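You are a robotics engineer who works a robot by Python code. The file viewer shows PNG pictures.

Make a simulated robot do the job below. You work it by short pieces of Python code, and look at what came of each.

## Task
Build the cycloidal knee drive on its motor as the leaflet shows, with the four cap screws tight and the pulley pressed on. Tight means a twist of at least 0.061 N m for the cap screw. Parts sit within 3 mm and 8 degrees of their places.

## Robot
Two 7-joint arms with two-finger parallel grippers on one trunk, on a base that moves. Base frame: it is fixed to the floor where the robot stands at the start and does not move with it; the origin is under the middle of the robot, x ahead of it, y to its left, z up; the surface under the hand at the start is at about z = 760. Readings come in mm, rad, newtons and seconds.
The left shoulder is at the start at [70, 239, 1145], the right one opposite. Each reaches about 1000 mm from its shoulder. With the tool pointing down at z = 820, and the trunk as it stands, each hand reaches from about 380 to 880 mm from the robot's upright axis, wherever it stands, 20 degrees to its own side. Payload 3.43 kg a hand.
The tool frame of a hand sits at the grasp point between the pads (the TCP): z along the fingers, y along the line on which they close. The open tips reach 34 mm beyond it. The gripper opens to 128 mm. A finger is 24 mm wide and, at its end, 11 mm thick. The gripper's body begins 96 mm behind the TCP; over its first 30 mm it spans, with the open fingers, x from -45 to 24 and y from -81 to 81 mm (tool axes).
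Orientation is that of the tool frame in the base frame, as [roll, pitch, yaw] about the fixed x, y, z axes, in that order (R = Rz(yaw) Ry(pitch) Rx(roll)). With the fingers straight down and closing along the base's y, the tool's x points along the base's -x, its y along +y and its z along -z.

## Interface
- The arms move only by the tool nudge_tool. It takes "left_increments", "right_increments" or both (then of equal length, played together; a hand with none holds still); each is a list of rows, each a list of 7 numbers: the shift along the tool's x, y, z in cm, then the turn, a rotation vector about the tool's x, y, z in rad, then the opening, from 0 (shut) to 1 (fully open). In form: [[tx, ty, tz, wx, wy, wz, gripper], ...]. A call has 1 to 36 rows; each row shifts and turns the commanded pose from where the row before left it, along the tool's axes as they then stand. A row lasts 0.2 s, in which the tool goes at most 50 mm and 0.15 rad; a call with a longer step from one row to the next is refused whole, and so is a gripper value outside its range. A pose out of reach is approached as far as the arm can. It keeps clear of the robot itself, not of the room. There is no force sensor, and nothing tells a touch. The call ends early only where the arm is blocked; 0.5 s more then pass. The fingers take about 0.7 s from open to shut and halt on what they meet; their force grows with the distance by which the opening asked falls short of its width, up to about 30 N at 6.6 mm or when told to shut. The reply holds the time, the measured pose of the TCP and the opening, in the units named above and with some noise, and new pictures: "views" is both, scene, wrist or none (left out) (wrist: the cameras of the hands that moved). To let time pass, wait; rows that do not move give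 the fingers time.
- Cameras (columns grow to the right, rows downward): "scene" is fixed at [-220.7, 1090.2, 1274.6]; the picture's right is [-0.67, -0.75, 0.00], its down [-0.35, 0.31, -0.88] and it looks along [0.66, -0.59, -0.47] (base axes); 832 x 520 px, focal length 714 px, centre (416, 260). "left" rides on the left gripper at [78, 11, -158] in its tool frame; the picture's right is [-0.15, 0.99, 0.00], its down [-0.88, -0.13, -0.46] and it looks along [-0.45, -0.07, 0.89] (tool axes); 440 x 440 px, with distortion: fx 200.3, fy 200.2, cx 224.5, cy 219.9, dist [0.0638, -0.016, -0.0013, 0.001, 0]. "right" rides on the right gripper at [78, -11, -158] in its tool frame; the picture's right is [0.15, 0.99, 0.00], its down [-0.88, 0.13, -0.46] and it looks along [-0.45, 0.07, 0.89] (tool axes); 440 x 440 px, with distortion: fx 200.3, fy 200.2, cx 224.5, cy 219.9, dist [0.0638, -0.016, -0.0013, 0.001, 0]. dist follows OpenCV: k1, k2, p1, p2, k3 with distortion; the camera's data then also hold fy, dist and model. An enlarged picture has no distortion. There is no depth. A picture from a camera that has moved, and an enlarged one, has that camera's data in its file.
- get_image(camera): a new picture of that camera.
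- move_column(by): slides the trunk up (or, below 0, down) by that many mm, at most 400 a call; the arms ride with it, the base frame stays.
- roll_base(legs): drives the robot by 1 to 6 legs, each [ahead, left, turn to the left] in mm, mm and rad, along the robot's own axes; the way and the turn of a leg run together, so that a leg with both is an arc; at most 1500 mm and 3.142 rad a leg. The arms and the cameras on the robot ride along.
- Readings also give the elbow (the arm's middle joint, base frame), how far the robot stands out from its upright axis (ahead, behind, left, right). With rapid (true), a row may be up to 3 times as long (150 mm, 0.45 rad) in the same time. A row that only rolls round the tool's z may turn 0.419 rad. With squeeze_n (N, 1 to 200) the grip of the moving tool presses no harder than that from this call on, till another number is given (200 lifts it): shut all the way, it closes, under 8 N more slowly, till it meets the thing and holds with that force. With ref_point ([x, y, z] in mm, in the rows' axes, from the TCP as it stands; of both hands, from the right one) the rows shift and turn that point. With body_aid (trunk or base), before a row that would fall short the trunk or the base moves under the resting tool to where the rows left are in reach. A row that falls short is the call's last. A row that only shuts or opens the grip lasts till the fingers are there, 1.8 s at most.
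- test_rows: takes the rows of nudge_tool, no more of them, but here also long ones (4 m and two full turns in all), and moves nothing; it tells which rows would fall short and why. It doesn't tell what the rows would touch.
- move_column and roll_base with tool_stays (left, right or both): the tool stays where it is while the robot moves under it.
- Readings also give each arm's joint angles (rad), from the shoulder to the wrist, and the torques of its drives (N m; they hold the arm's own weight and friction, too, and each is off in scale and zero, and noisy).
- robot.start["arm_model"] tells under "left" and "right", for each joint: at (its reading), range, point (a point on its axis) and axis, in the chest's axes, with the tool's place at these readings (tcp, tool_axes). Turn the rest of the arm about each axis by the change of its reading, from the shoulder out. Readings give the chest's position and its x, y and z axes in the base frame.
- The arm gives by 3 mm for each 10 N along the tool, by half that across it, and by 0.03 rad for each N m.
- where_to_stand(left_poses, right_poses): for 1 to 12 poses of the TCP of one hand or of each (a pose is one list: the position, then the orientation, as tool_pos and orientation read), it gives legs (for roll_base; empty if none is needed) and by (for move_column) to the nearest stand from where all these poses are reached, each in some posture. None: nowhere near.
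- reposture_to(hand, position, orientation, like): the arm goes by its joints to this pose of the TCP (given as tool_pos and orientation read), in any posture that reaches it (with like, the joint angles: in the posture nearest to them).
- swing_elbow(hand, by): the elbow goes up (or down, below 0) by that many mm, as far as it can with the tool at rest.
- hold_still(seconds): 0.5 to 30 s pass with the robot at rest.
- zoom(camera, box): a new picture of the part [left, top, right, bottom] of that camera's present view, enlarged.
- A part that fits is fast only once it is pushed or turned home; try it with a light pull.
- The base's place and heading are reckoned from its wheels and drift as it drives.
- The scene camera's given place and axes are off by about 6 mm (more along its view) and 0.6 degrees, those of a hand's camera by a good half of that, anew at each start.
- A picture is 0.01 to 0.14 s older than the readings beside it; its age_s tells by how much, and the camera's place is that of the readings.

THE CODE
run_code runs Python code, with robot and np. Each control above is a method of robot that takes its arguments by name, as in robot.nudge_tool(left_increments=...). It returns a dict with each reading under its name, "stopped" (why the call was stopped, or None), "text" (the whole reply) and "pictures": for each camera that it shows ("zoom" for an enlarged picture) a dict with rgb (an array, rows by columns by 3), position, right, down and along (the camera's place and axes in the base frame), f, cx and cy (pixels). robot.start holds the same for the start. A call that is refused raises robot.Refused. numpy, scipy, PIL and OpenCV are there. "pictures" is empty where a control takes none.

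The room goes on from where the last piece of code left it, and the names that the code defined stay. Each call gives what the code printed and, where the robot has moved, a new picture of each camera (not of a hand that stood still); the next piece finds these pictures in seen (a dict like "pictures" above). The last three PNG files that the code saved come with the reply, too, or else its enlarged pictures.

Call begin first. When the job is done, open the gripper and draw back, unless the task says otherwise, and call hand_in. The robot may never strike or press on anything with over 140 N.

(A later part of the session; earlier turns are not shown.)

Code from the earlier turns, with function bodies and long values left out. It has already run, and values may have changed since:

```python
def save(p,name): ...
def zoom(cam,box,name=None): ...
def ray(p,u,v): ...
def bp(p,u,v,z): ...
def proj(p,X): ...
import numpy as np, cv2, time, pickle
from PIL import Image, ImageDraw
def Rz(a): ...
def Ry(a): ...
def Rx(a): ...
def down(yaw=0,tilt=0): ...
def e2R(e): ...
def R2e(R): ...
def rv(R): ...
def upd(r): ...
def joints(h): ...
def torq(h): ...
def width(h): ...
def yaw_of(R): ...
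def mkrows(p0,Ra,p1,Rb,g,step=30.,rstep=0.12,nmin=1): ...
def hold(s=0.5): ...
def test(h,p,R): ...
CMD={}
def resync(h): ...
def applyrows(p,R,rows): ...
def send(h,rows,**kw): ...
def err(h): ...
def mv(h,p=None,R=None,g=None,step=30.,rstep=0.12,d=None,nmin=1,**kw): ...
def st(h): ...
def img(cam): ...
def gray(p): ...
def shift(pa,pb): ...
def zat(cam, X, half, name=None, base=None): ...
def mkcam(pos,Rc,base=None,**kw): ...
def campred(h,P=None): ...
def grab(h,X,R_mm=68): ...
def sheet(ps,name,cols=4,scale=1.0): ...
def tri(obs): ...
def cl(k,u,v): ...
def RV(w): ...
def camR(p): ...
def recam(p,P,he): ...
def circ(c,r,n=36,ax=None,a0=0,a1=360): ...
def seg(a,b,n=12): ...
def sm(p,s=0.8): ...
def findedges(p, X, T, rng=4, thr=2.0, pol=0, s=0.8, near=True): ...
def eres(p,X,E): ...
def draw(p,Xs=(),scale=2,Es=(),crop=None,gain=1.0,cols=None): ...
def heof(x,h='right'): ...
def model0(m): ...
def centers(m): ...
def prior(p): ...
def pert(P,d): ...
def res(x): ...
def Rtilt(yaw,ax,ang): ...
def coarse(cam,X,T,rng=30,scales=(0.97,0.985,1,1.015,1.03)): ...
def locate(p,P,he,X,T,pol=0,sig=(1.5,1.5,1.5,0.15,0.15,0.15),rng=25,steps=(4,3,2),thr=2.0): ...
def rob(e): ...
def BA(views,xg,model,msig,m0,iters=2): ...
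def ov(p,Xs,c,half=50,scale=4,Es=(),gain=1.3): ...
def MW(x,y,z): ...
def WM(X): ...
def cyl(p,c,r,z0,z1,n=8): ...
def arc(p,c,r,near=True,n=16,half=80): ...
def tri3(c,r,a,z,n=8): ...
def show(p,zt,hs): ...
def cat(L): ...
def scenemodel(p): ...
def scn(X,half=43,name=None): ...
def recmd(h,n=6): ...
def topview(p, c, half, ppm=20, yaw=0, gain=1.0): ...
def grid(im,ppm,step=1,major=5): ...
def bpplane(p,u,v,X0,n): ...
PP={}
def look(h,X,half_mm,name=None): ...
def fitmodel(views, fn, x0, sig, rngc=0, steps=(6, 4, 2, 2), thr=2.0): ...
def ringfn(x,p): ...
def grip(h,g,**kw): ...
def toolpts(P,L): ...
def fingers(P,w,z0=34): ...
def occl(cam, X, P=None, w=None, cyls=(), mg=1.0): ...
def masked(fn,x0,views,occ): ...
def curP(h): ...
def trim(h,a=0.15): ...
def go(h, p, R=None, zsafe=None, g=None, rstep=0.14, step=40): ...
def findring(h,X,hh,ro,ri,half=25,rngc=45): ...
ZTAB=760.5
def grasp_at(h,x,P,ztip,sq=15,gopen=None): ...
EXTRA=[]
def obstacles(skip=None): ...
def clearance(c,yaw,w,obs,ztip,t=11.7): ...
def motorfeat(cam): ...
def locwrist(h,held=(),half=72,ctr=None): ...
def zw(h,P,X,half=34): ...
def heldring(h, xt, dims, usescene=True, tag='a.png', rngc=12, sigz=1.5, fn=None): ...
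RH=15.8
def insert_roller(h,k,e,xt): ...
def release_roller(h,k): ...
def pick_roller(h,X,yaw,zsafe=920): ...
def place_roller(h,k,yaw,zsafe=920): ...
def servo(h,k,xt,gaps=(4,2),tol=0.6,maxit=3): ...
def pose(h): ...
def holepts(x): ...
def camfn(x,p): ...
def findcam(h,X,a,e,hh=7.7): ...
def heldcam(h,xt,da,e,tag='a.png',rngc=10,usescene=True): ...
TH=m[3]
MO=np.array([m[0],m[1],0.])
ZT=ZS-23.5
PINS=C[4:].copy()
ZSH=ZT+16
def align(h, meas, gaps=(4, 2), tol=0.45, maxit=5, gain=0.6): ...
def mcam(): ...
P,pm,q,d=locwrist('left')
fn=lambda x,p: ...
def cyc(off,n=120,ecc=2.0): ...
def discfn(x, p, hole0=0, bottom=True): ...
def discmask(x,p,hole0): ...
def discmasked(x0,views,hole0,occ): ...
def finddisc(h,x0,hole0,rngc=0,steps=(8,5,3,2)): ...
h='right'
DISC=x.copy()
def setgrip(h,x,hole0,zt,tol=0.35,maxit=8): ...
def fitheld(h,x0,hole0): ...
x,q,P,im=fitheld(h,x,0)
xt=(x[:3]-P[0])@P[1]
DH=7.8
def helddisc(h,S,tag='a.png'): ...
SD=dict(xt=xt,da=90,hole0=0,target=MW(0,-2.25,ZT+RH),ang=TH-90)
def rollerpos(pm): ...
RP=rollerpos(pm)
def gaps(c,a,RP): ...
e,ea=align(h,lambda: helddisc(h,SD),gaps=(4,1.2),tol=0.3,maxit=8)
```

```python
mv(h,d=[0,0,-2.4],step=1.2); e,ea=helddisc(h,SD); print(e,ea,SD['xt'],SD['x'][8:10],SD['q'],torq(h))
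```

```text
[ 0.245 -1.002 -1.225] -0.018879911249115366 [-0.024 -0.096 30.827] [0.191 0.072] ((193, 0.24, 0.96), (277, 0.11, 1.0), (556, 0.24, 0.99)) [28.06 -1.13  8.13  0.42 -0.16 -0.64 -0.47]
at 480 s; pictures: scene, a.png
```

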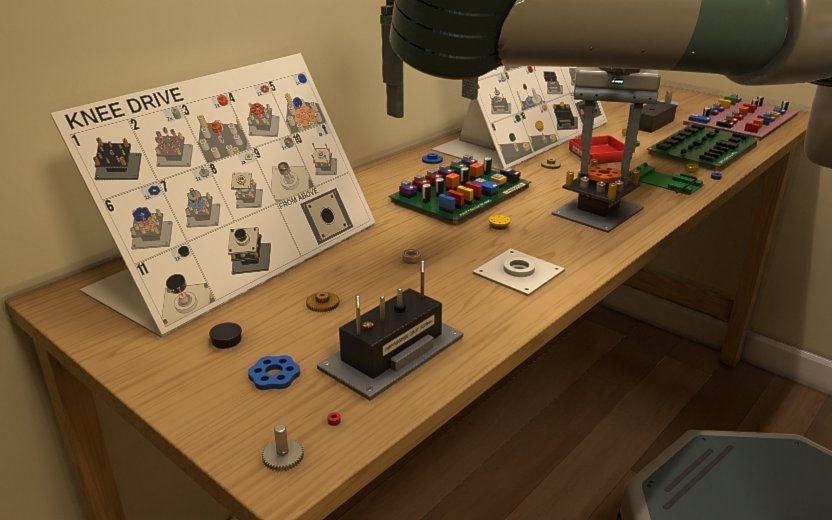

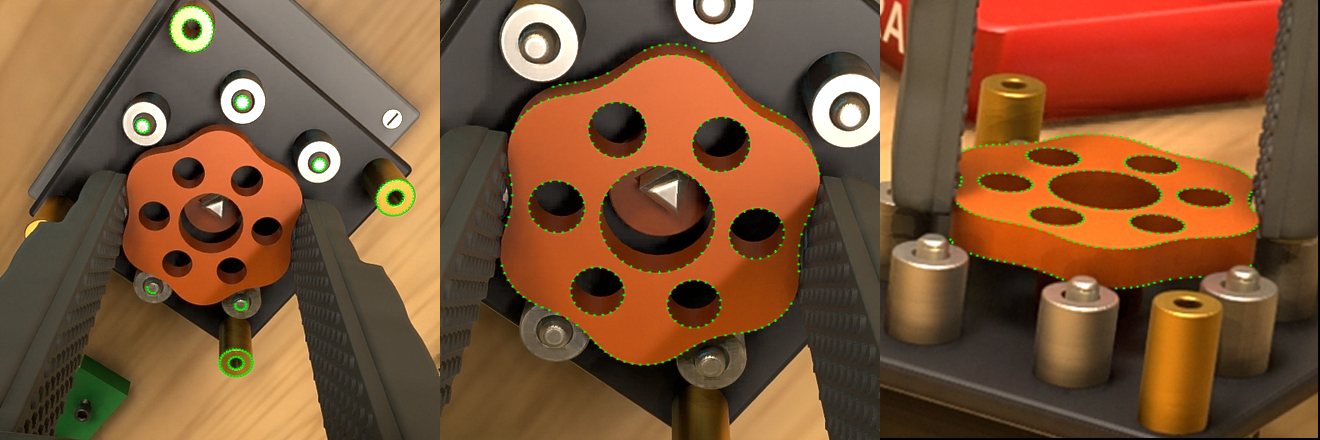

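```python
SD['target']=MW(-0.03,-2.3,ZT+RH)
def fine(h,meas,zgoal,tol,ztol=0.5,maxit=10,gain=0.55):
    e,ea=meas()
    for i in range(maxit):
        if np.hypot(e[0],e[1])<tol and abs(e[2]-zgoal)<ztol: break
        mv(h,d=[-e[0]*gain,-e[1]*gain,(zgoal-e[2])*gain],R=Rz(-ea*0.5)@CMD[h][1]); e,ea=meas(); print('e',e,round(ea,2))
    return e,ea
e,ea=fine(h,lambda: helddisc(h,SD),-1.1,0.25,0.7); print(SD['xt'],SD['x'][8:10])
```

```text
e [-0.913  0.051 -0.225] -0.01
e [ 0.103 -0.572 -1.219] -0.04
e [-0.425  0.289 -1.114] -0.01
e [ 0.691 -0.331 -1.057] -0.03
e [-0.467 -0.278 -0.982] -0.01
e [-0.355 -0.2   -1.28 ] -0.03
e [-0.338 -0.181 -1.277] -0.02
e [ 0.004 -0.048 -1.246] -0.0
[-0.04  -0.098 30.878] [-0.199 -0.234]
at 488 s; pictures: scene, a.png
```

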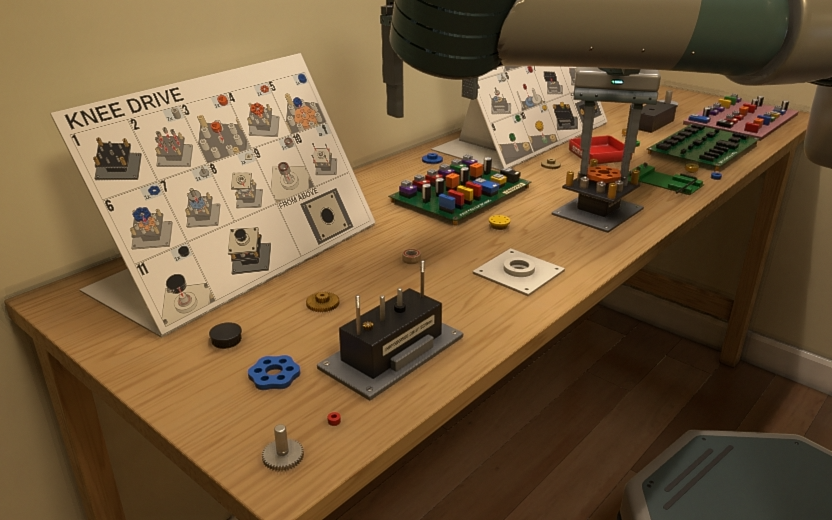

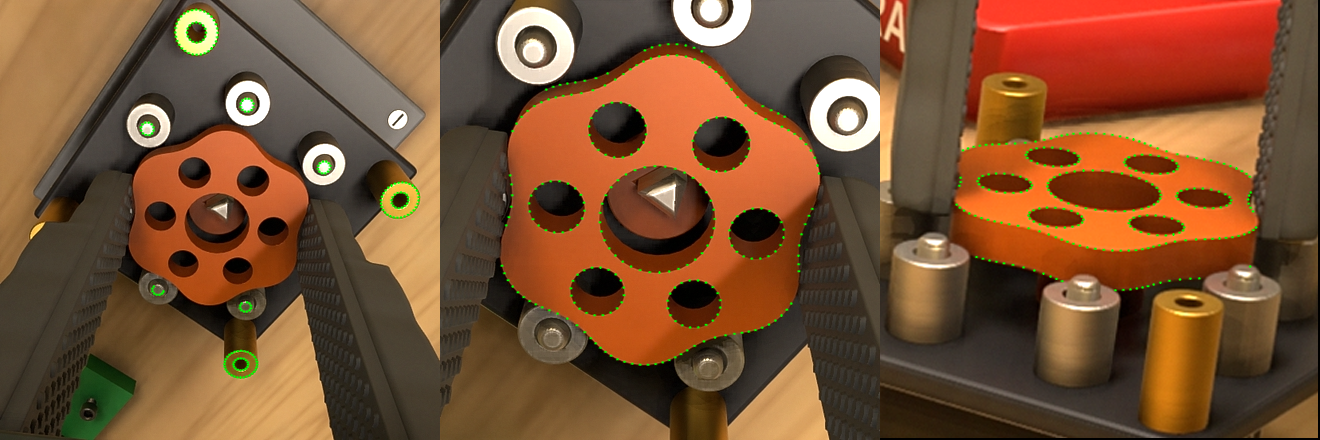

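```python
grip(h,60/128); hold(1.0)
def seateddisc(h,z,c,ang,hole0,tag='a.png',hid=()):
    P,pm,q,d=locwrist(h,[(c,31.5,ZT,z)]); w=width(h); c=np.array([c[0],c[1],z])
    views=[zw(h,P,c,40),scn(c)]
    x0=DISC.copy(); x0[:3]=c; x0[3]=ang; x0[8:10]=0; x0[5]=18.33
    f=discmasked(x0,views,hole0,lambda cam,Y: occl(cam,Y,P,w,obstacles()+list(hid),mg=0.6))
    x,q1,Es=fitmodel(views[:1],f,x0,[3,3,4,3,.001,.001,.001,.001,3,3,.01],steps=(8,5,3,2))
    sheet([draw(views[0],[f(x,views[0])[0]],1.5,gain=1.4),ov(views[1],[f(x,views[1])[0]],c,165,2,gain=1.7)],tag)
    print('disc',WM(x[:3])-[0,0,ZT],'ang',round(x[3]-ang,2),'tilt',x[8:10],q1)
    return x
x=seateddisc(h,ZT+DH,SD['target'],TH-90,0)
```

```text
disc [-0.002 -2.284  8.296] ang -0.02 tilt [ 0.211 -0.057] (276, 0.09, 1.0)
at 490 s; pictures: scene, right, a.png
```

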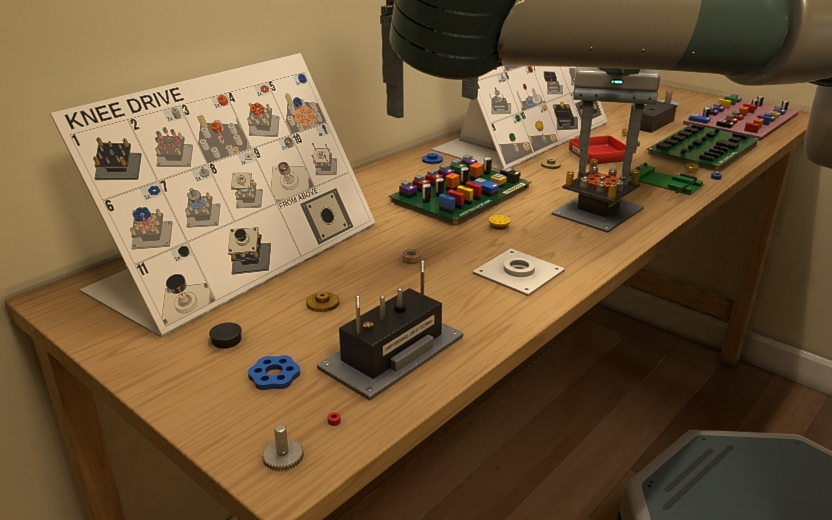

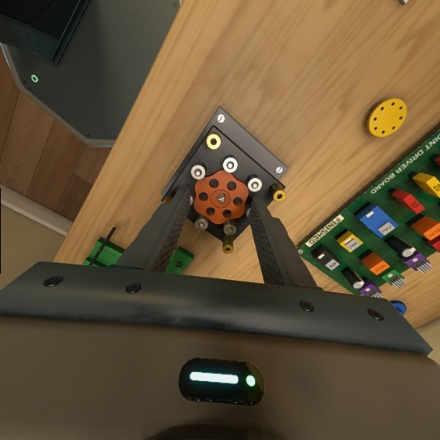

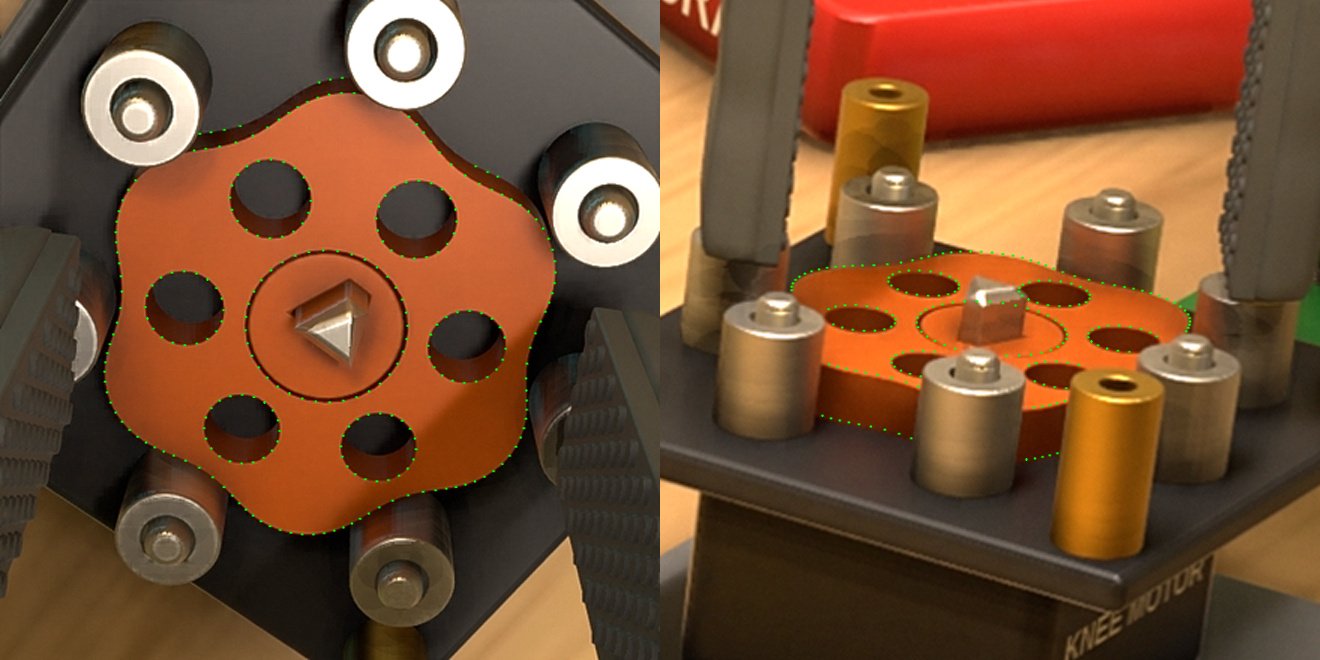

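```python
ODX=x.copy()
mv(h,d=[0,0,25],step=8); go(h,[400,-222,870],down(0),zsafe=920,g=34/128); hold(0.5)
pb=look(h,[378,-221,768],30); pa=look(h,[400,-180,768],120)
sheet([grid(topview(pb,[378,-221,ZTAB+7.7],20,22,0),22),cv2.resize(pa['rgb'],None,fx=2,fy=2)],'a.png')
```

```text
at 495 s; pictures: scene, right, a.png
```

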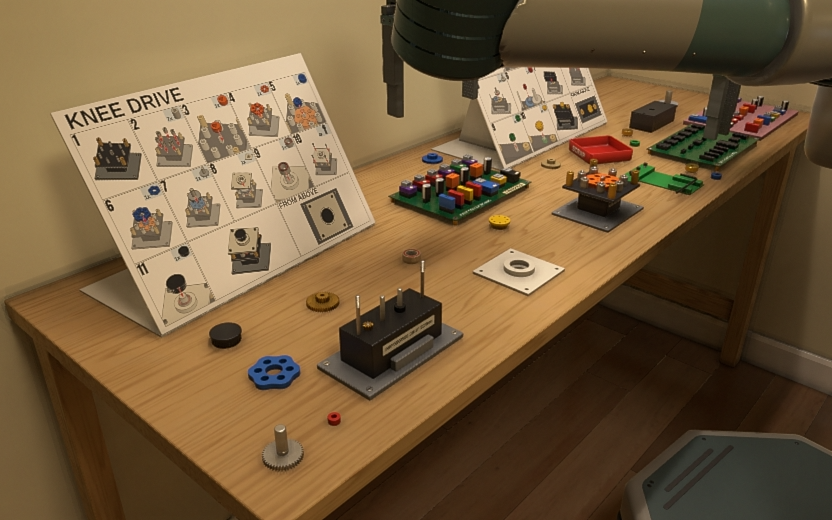

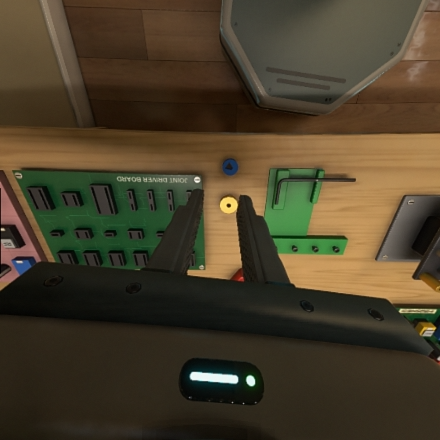

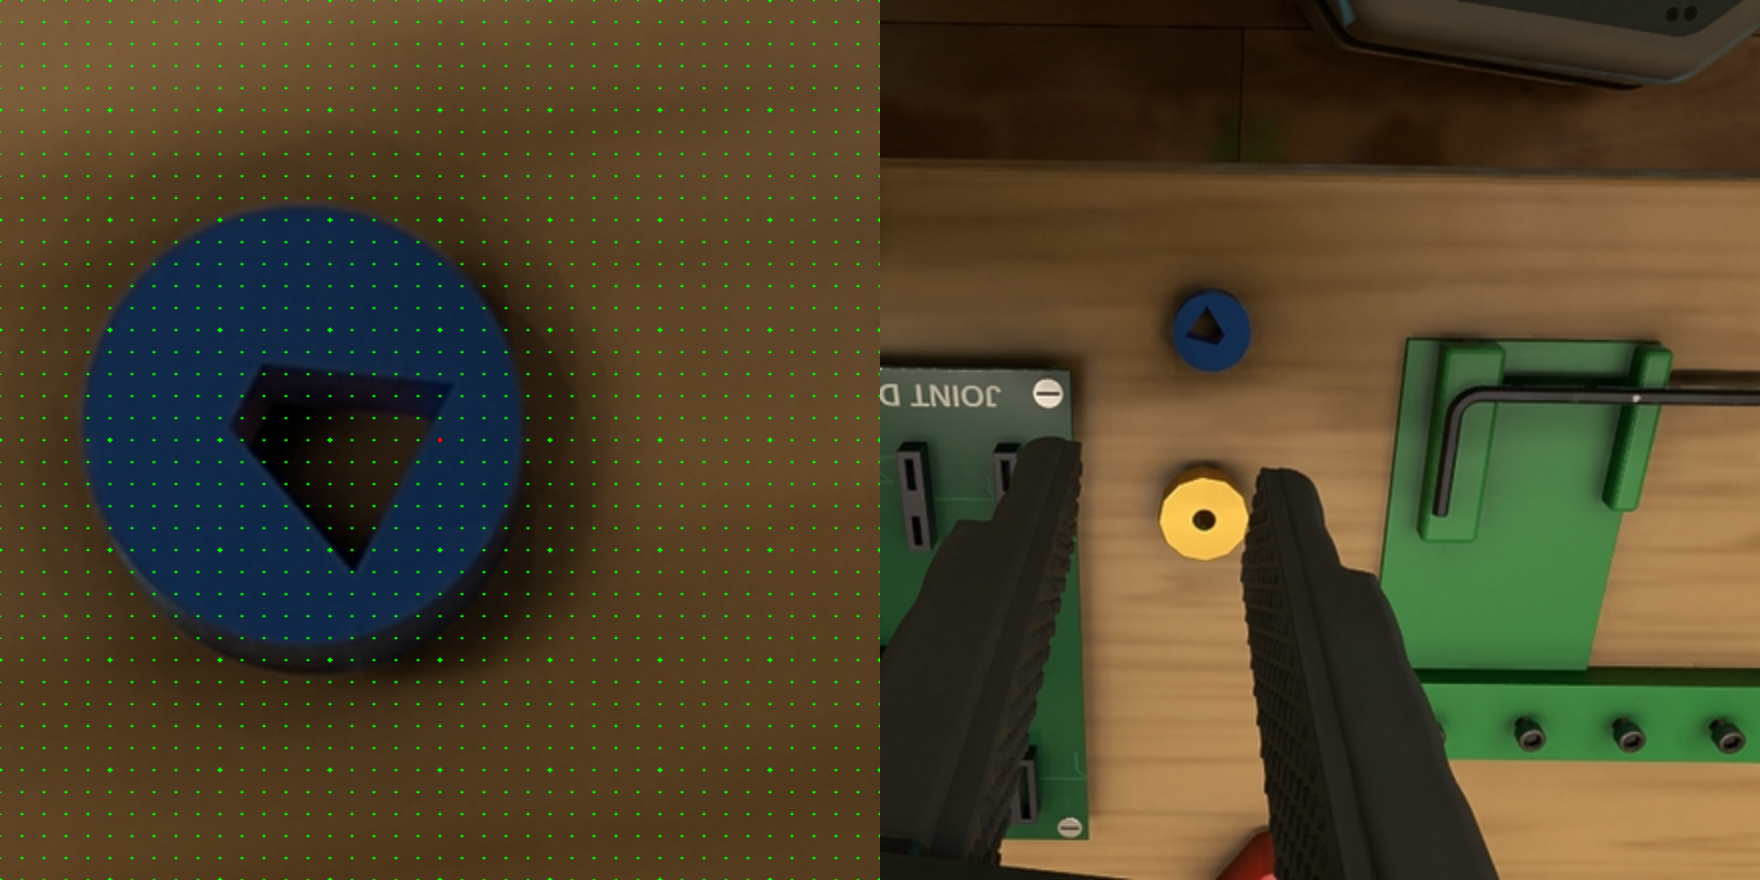

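```python
for y in range(-90,1,5): print(y,round(clearance(MW(0,2,0),y,24,obstacles(),821),1),end='; ')
nut=bp(pa,(1204-880)/2,520/2,ZTAB+9); print('nut',nut,'board',bp(pa,(1070-880)/2,371/2,770),'holder',bp(pa,(1407-880)/2,340/2,763))
go(h,[378.7,-214.8,ZTAB+8+14+34],down(-75),g=32/128)
x,q,p,P,im=findcam(h,[378.7,-214.8,768],62.3,-2.0); print(x,q,P[0]); Image.fromarray(im).save('a.png')
```

```text
-90 3.3; -85 4.1; -80 4.1; -75 3.3; -70 2.4; -65 2.0; -60 2.5; -55 1.8; -50 0.8; -45 0.7; -40 1.4; -35 2.3; -30 3.0; -25 3.4; -20 3.5; -15 3.4; -10 3.0; -5 2.4; 0 1.5; nut [ 429.72  -208.818  769.5  ] board [ 393.207 -249.589  770.   ] holder [ 374.249 -163.39   763.   ]
[ 379.609 -215.913  768.2      7.877   10.068   62.087   -1.976    4.89     1.636    8.17 ] (109, 0.05, 0.98) [ 380.3 -214.9  816.5]
at 499 s; pictures: scene, right, a.png
```

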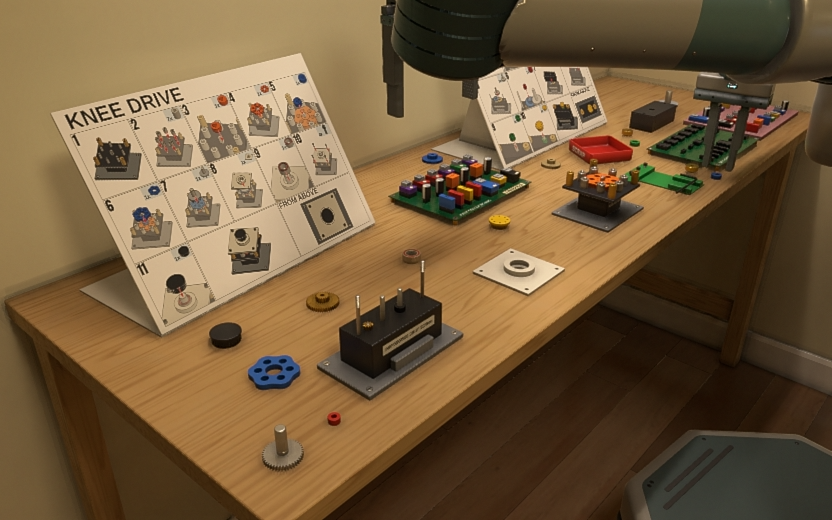

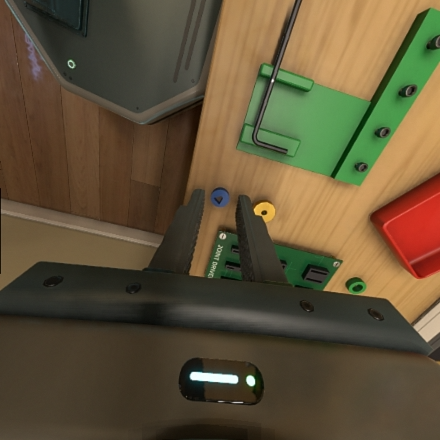

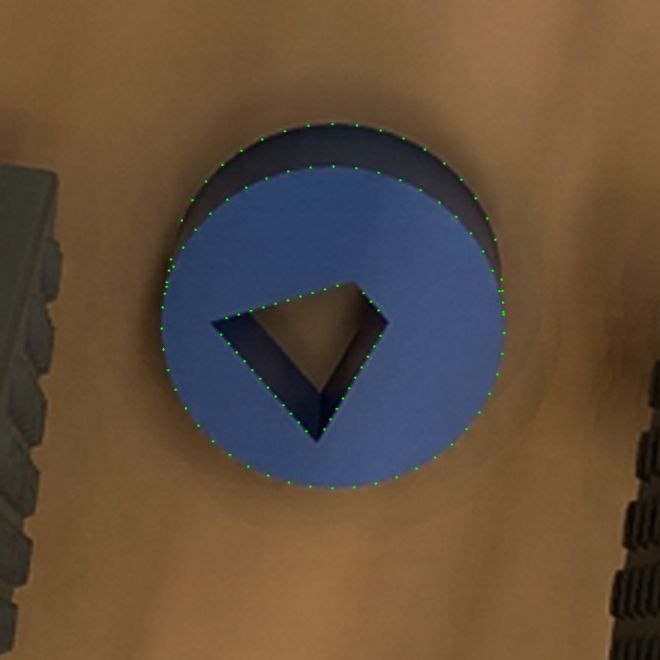

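```python
mv(h,d=[x[0]-P[0][0],x[1]-P[0][1],0],R=down(-113),g=28/128)
mv(h,d=[0,0,ZTAB+4+34-P[0][2]],step=8)
x,q,p,P,im=findcam(h,x[:3],62.1,-2.0); print(x,q,P[0])
mv(h,d=[x[0]-P[0][0],x[1]-P[0][1],-1.8]); grip(h,0.0,squeeze_n=15); hold(0.5); print(width(h))
mv(h,d=[0,0,20],step=10)
CH=7.8
def heldcam(h,xt,da,e,tag='a.png',rngc=10,usescene=True):
    hold(0.5); P0=curP(h); c=P0[0]+P0[1]@xt
    P,pm,q,d=locwrist(h,[(c,12,c[2]-CH,c[2])]); c=P[0]+P[1]@xt; w=width(h); yw=yaw_of(P[1])
    views=[zw(h,P,c)]
    if usescene: views.append(scn(c-[0,0,12]))
    x0=np.r_[c,CH,10.0,yw+da,e,4.87,1.63,8.14]; sig=[3,3,1.5 if usescene else .05,.01,.01,5,.03,.03,.03,.03]
    obs=obstacles()+EXTRA
    f=masked(camfn,x0,views,lambda cam,Y: occl(cam,Y,P,w+0.7,obs,mg=0.4))
    x,q2,Es=fitmodel(views,f,x0,sig,steps=(rngc,5,3,2))
    ims=[draw(pm,[pm['X']],1,gain=1.4)]+[ov(v,[f(x,v)[0]],x[:3]-[0,0,6 if i else 0],110 if i==0 else 73,2 if i==0 else 3,gain=1.7) for i,v in enumerate(views)]
    if tag: sheet(ims,tag)
    hc=x[:3]+Rz(x[5])@[x[6],0,0]-[0,0,CH]
    return x,P,(x[:3]-P[0])@P[1],x[5]-yw,hc-[MO[0],MO[1],ZSH],(q,q2)
xt=np.array([0,0,34+2-CH]); da=62.1+113
tc=MW(0,2,0)
go(h,[tc[0],tc[1],ZSH+12+CH+xt[2]],down(TH+90-da),zsafe=920)
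x,P,xt,da,e,q=heldcam(h,xt,da,-2.0,rngc=12); print(x,xt,da,e,q)
```

```text
[ 378.969 -215.829  768.2      7.883   10.018   62.4     -1.967    4.895    1.638    8.132] (108, 0.08, 0.98) [ 378.354 -216.357  799.3  ]
18.9
Traceback (most recent call last):
  File "code67", line 23, in <module>
    go(h,[tc[0],tc[1],ZSH+12+CH+xt[2]],down(TH+90-da),zsafe=920)
    ~~^^^^^^^^^^^^^^^^^^^^^^^^^^^^^^^^^^^^^^^^^^^^^^^^^^^^^^^^^^
RuntimeError: right hand would fall short: row 2 (row 2: joint 4 at its end (1 is at the shoulder); short by 23.0 mm and 0.0 rad; another posture of the arm reaches the last pose; with body_aid the robot looks for a place from which the rows are in reach)
at 505 s; pictures: scene, right, 1021_zoom.png
```

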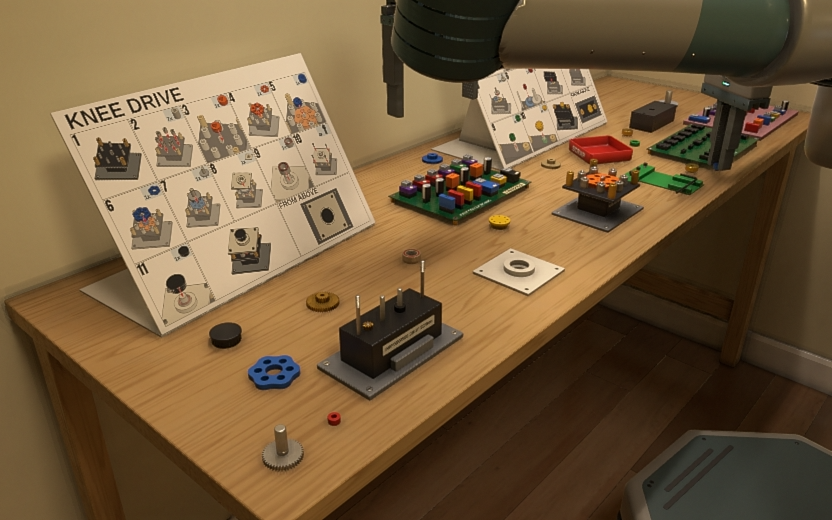

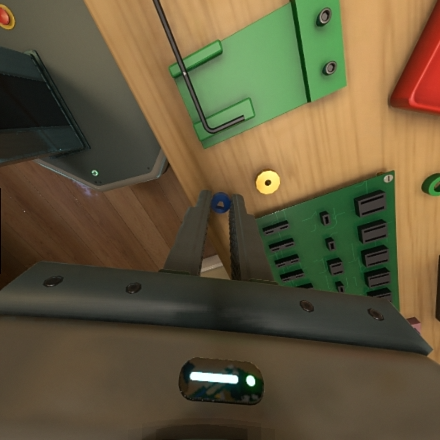

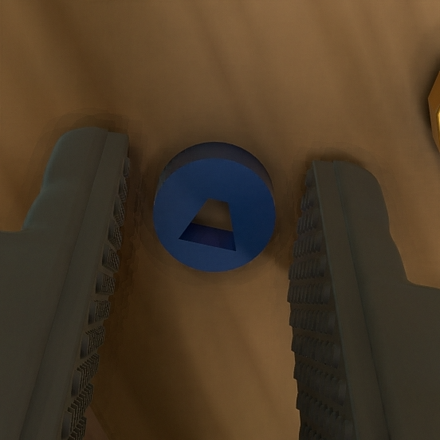

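```python
st(h); print(test(h,[425,-215,870],CMD[h][1]))
mv(h,[425,-215,870],step=15); mv(h,[450,-200,910],step=20)
go(h,[tc[0],tc[1],ZSH+12+CH+xt[2]],down(TH+90-da),zsafe=915)
x,P,xt,da,e,q=heldcam(h,xt,da,-2.0,rngc=12); print(x,xt,da,e,q)
HC=dict(xt=xt,da=da,e=-2.0,h=h)
if q[1][2]>0.75: e,ea=align(h,mcam,tol=0.45)
```

```text
right p [ 379.5 -214.9  818.8] yaw -112.9 z [ 0.001 -0.002 -1.   ] err [0.876 0.385 2.1  ] [-0.141 -0.039  0.093] w 18.9 q [ 1.239  0.89  -1.513  2.498 -1.859  1.62   0.426]
every row is in reach
[432.969  96.777 845.254   7.802  10.009  97.615  -1.996   4.87    1.622   8.143] [ 0.471 -0.109 29.727] 175.63012745077606 [0.241 2.024 9.554] ((175, 0.18, 1.0), (155, 0.23, 0.99))
e [0.448 0.183 4.484] 0.27
e [ 0.818 -1.081  2.557] -0.25
e [ 0.396 -0.292  2.628] -0.25
e [-0.089  0.535  2.736] 0.38
e [-0.213 -0.026  2.877] -0.2
at 517 s; pictures: scene, right, a.png
```

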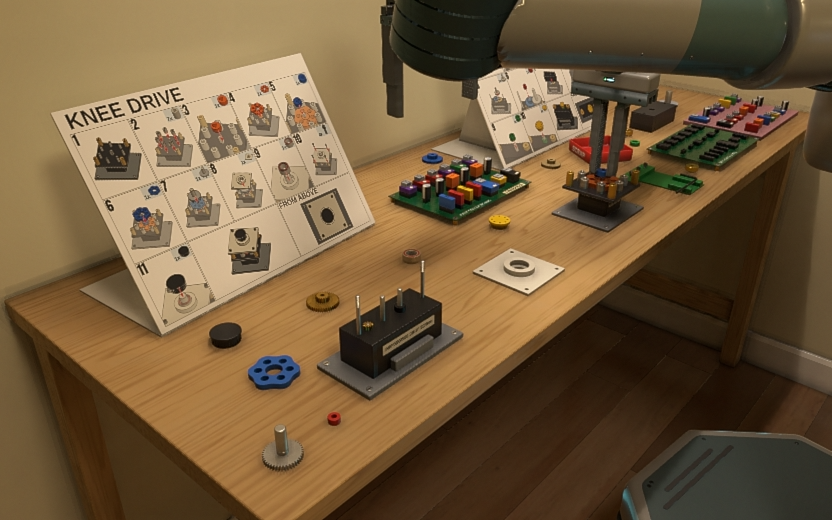

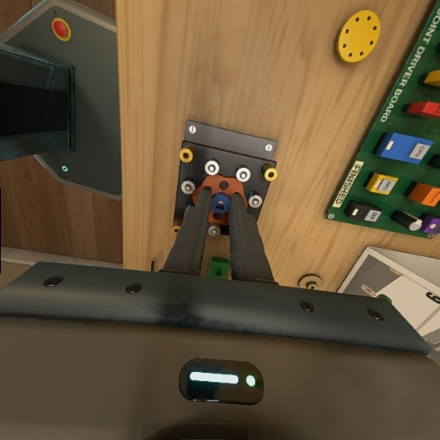

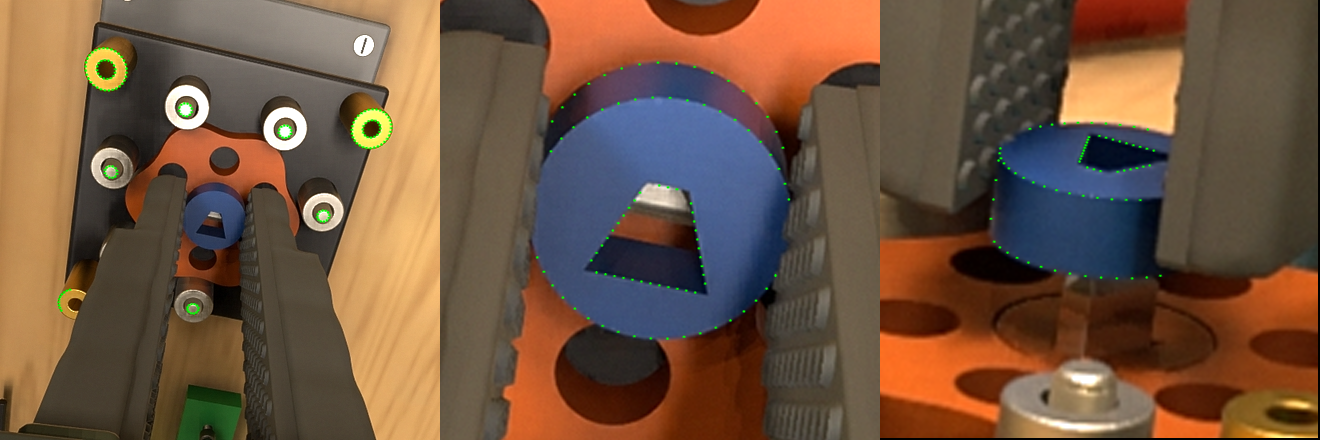

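```python
mv(h,d=[-e[0]*.5,-e[1]*.5,-e[2]-4.5],step=1.5); e,ea=mcam(); print(e,ea,HC['xt'])
if e[2]<-2.5 and np.hypot(e[0],e[1])<1:
    mv(h,d=[-e[0]*.5,-e[1]*.5,-8.2-e[2]-1.5],step=1.5); e,ea=mcam(); print(e,ea,HC['xt'],HC['q'])
    if e[2]<-7.3:
        grip(h,24/128); hold(0.5); mv(h,d=[0,0,30],step=8); mv(h,d=[0,0,30])
        go(h,[505,104,900],down(0),g=0.6); hold(0.5)
        P,pm,q,d=locwrist(h); print(q,d)
        pz=zw(h,P,[MO[0],MO[1],ZT+2*CH],40); ps=scn([433,93,820],43)
        f=masked(fn,np.r_[MW(0,2,ZT+2*CH),9.95],[pz,ps],lambda c,Y: occl(c,Y,None,None,obstacles()))
        x,q,Es=fitmodel([pz,ps],f,np.r_[MW(0,2,ZT+2*CH),9.95],[2,2,2,.2],steps=(5,3,2)); print(WM(x[:3]),x[3],x[2]-ZT,q); BC=x[:3].copy()
        sheet([topview(pz,[MO[0],MO[1],ZT+2*CH],32,10,TH,1.3),ov(ps,[f(x,ps)[0]],[433,93,822],160,2,gain=1.6)],'b.png')
        RP=rollerpos(pm); print(np.array([WM(r)-WM(c) for r,c in zip(RP,PINS)])[:,:2].T)
```

```text
[-0.179 -0.27  -4.584] -0.09883181990078072 [ 0.465 -0.087 29.737]
[-0.29  -0.053 -7.811] -0.29499418293640645 [ 0.545 -0.082 29.564] ((166, 0.21, 0.96), (147, 0.15, 0.97))
(276, 0.14, 0.98) [-0.17   0.096  0.75  -0.026  0.033 -0.132]
[ -0.268   1.998 827.869] 10.048219296643438 15.968827576873991 (95, 0.06, 0.99)
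[[ 0.081  0.322  0.184  0.141  0.253 -0.338 -0.31 ]
 [-0.427  0.035  0.261  0.207  0.129  0.194 -0.228]]
at 528 s; pictures: scene, right, a.png, b.png
```

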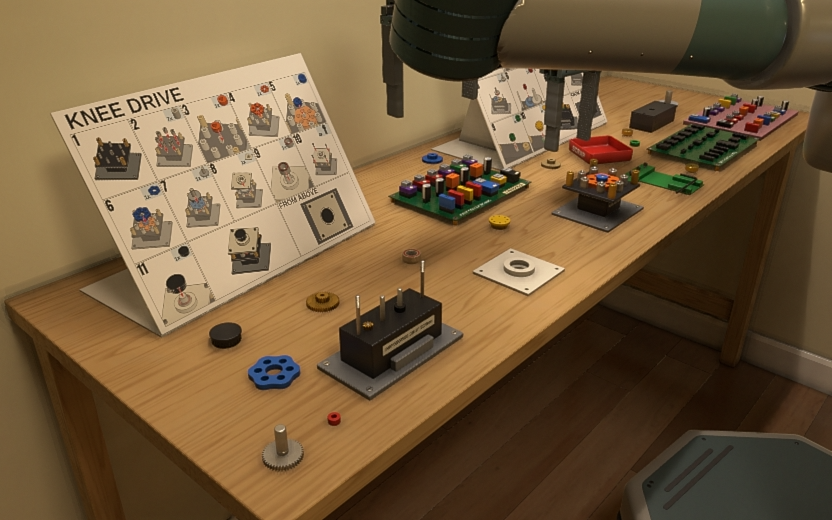

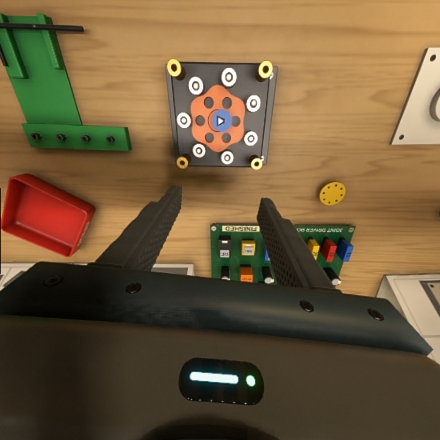

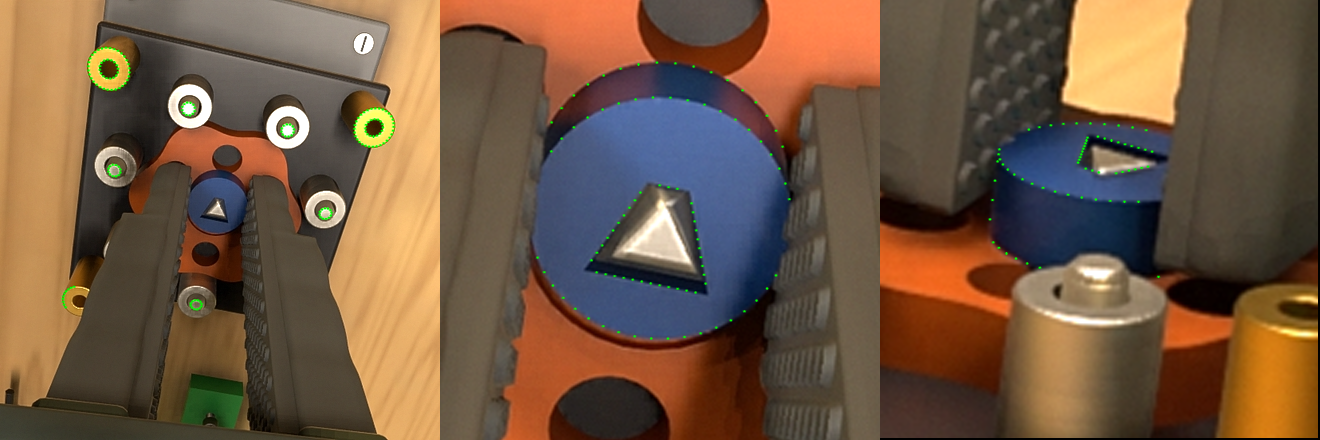

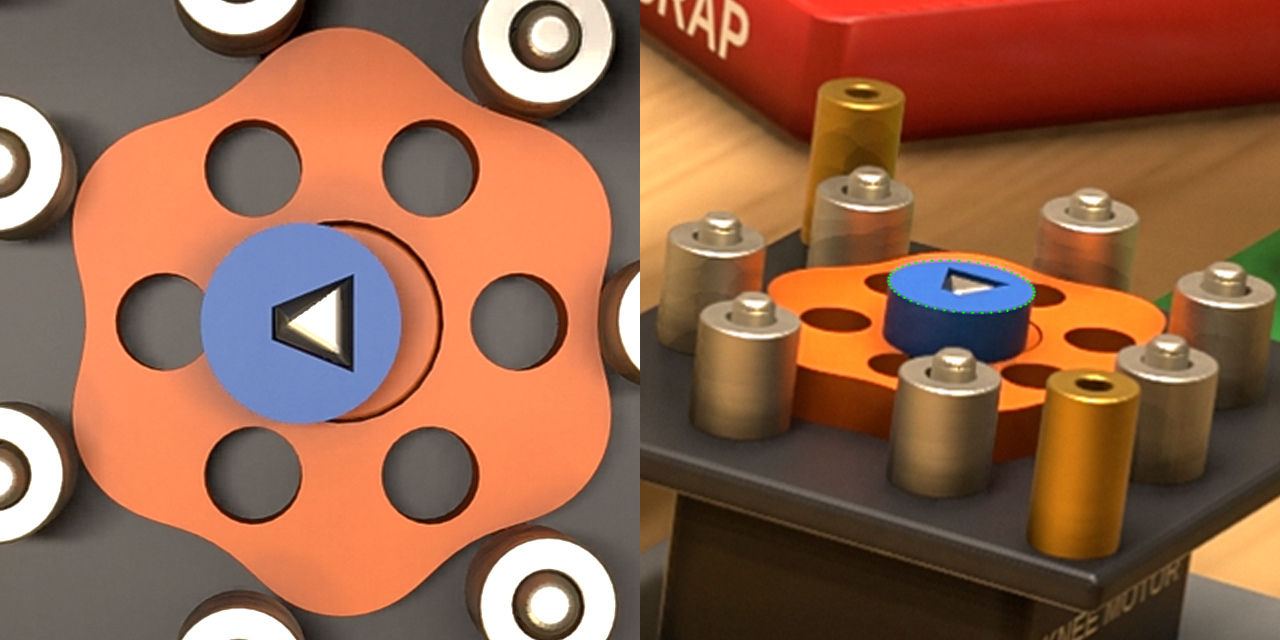

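```python
go('right',[500,-250,960],down(0),g=0.6)
h='left'
go(h,[450,760,900],down(0),zsafe=960,g=70/128); hold(0.5); st(h)
BD=np.array([400,764.4,ZTAB+7.8])
pd=look(h,BD,42); pp_=look(h,PP['pulley'],35); pall=look(h,BD,140)
sheet([grid(topview(pd,BD,40,11,0),11,2,5),cv2.resize(pall['rgb'],None,fx=2,fy=2)],'a.png'); save(pp_,'b.png')
```

```text
left p [448.  760.5 899.9] yaw -0.2 z [ 0.004 -0.004 -1.   ] err [-2.   0.5 -0.1] [-0.206 -0.229 -0.206] w 70.1 q [ 1.433  1.531 -1.438  1.346  1.569 -1.56  -0.192]
at 536 s; pictures: scene, right, left, a.png, b.png
```

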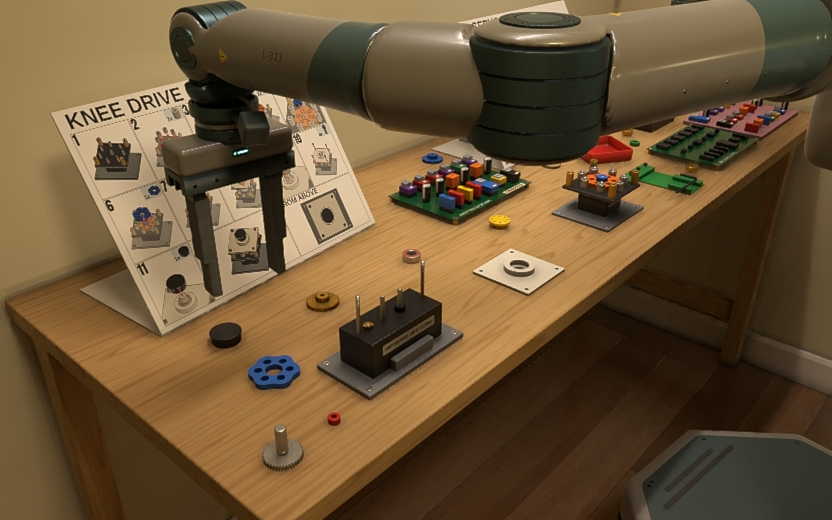

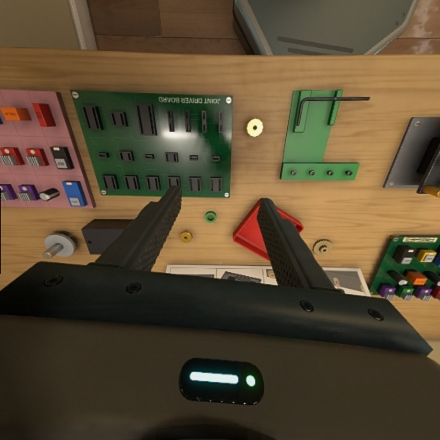

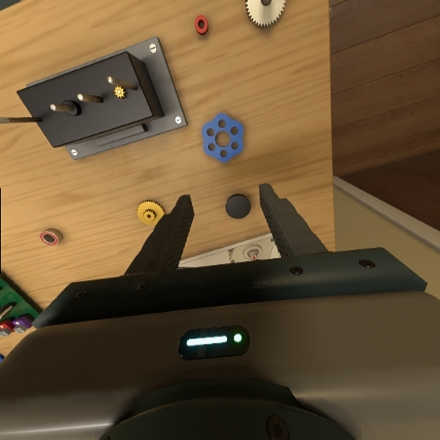

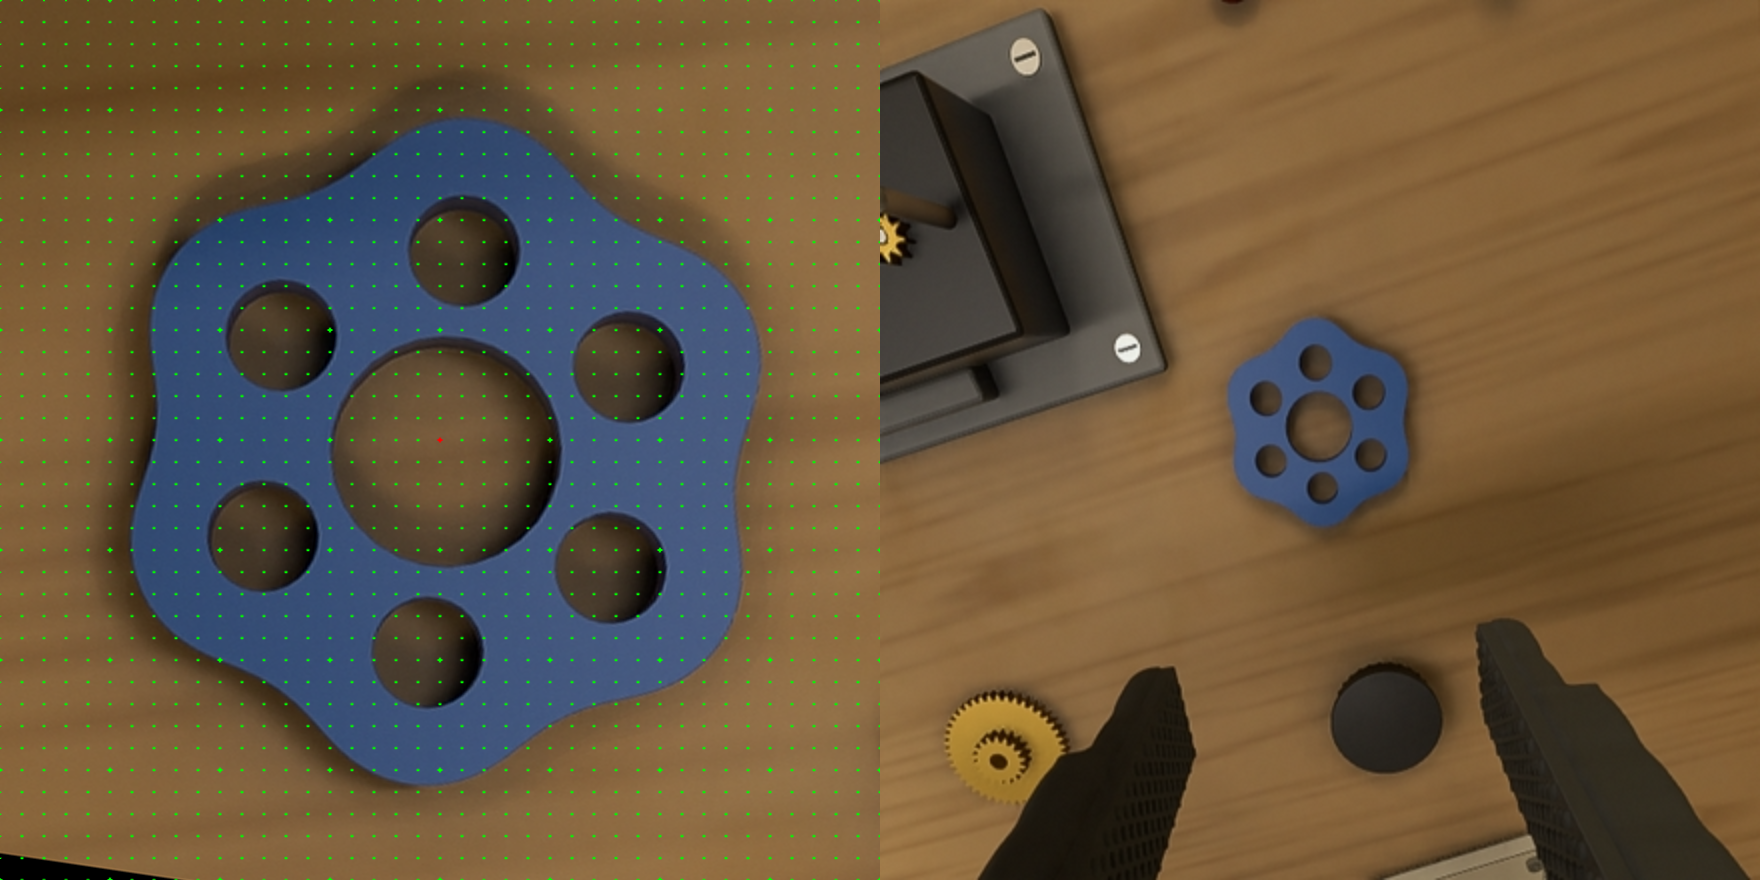

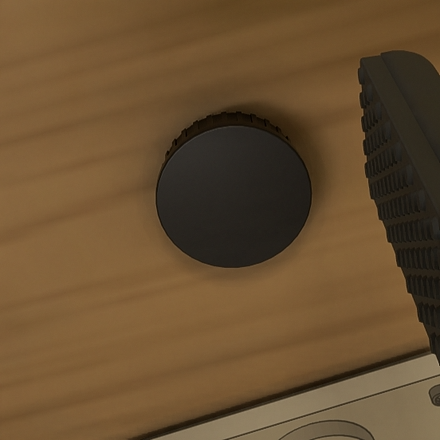

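```python
DISC[5]=18.33; DISC[10]=7.8
x0=DISC.copy(); x0[:4]=[399,763.9,ZTAB+7.8,24.9]; x0[8:10]=0
f=discmasked(x0,[pd],30,lambda c,Y: np.zeros(len(Y),bool))
x,q,Es=fitmodel([pd],f,x0,[5,5,5,5,1,.001,.5,.5,.01,.01,.01],steps=(5,3,2)); print(x,q)
go(h,[x[0],x[1],ZTAB+34+25],down(x[3]+30),g=68/128)
x,q,P,im=finddisc(h,x,30,rngc=30); xt=(x[:3]-P[0])@P[1]; print(x[:4],q,P[0],xt)
mv(h,d=P[1]@(xt-[0,0,26+7]),step=6)
log=[]
for i in range(10):
    x,q,P,im=finddisc(h,x,30,rngc=15); xt=(x[:3]-P[0])@P[1]; log.append((CMD[h][0][2],xt[2])); print('cmd z %.1f'%CMD[h][0][2],'meas %.1f'%pose(h)[0][2],xt,q,torq(h)[[0,1,2,3]])
    if len(log)>=3 and log[-3][1]-log[-1][1]<0.7: break
    mv(h,d=[0,0,-1.6])
Image.fromarray(im).save('a.png')
```

```text
[399.049 763.967 768.303  24.803   7.557  18.33    5.017  10.441  -0.     -0.      7.8  ] (276, 0.06, 1.0)
[397.992 764.583 767.696  24.726] (285, 0.07, 1.0) [399.475 764.483 819.7  ] [ 0.75   1.283 52.004]
cmd z 800.5 meas 799.9 [-0.611 -1.286 32.615] (294, 0.07, 1.0) [ 6.3   7.97  9.42 -0.46]
cmd z 798.9 meas 798.5 [-1.218 -1.292 30.803] (295, 0.08, 1.0) [ 5.85  7.17  9.43 -0.34]
cmd z 797.3 meas 796.4 [-2.087 -1.282 29.211] (297, 0.09, 1.0) [ 5.88  7.86  9.36 -0.34]
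cmd z 795.7 meas 794.7 [-2.07  -0.269 27.745] (298, 0.08, 1.0) [ 5.75  7.6   9.33 -0.21]
cmd z 794.1 meas 793.8 [-1.764 -0.882 26.574] (299, 0.07, 1.0) [ 5.48  7.06  8.85 -0.43]
cmd z 792.5 meas 793.8 [-1.766 -0.873 26.565] (298, 0.08, 1.0) [ 5.22  6.77  8.2  -0.27]
cmd z 790.9 meas 793.8 [-1.767 -0.873 26.563] (298, 0.08, 1.0) [ 4.33  5.78  6.67 -0.03]
at 548 s; pictures: scene, left, a.png
```

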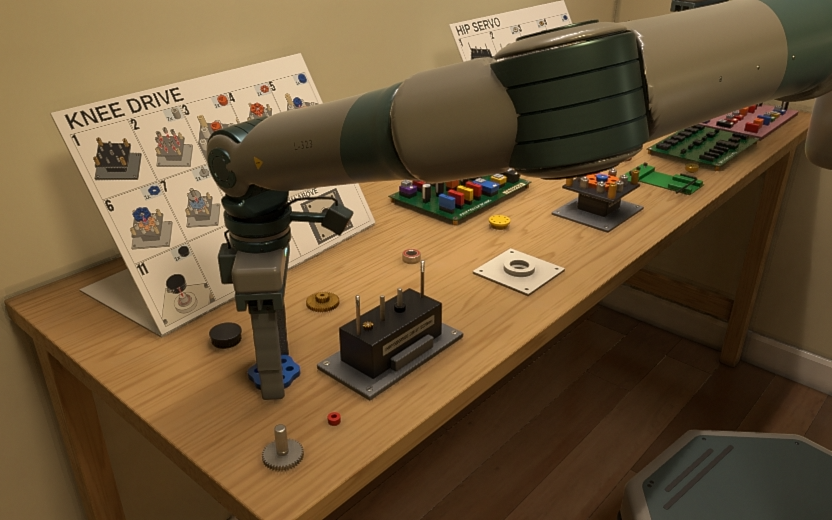

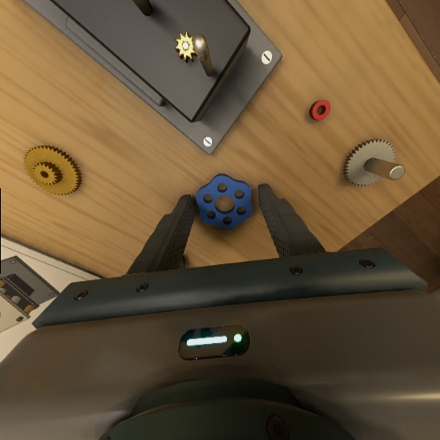

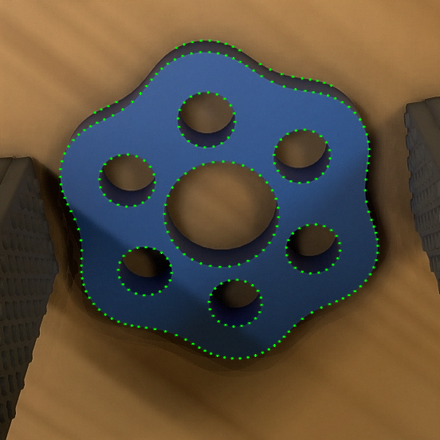

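```python
mv(h,d=[0,0,8])
x,xt,P,im=setgrip(h,x,30,26.57+4.9,tol=0.3,maxit=10)
if abs(xt[2]-31.47)<0.5:
    grip(h,0.0,squeeze_n=15); hold(0.5); print(width(h))
    mv(h,d=[0,0,8],step=3); x[:3]=curP(h)[0]+curP(h)[1]@xt
    x,q,P,im=fitheld(h,x,30); xt=(x[:3]-P[0])@P[1]; print(xt,x[3]-yaw_of(P[1]),x[8:10],q,width(h)); Image.fromarray(im).save('a.png')
```

```text
[-1.531 -1.759 31.113] 0.05 (296, 0.09, 1.0)
[-0.577  0.459 31.654] 0.04 (294, 0.08, 1.0)
55.2
[-0.255  0.151 31.598] -29.98277431299404 [-0.106 -0.005] (277, 0.09, 1.0) 55.2
at 553 s; pictures: scene, left, a.png
```

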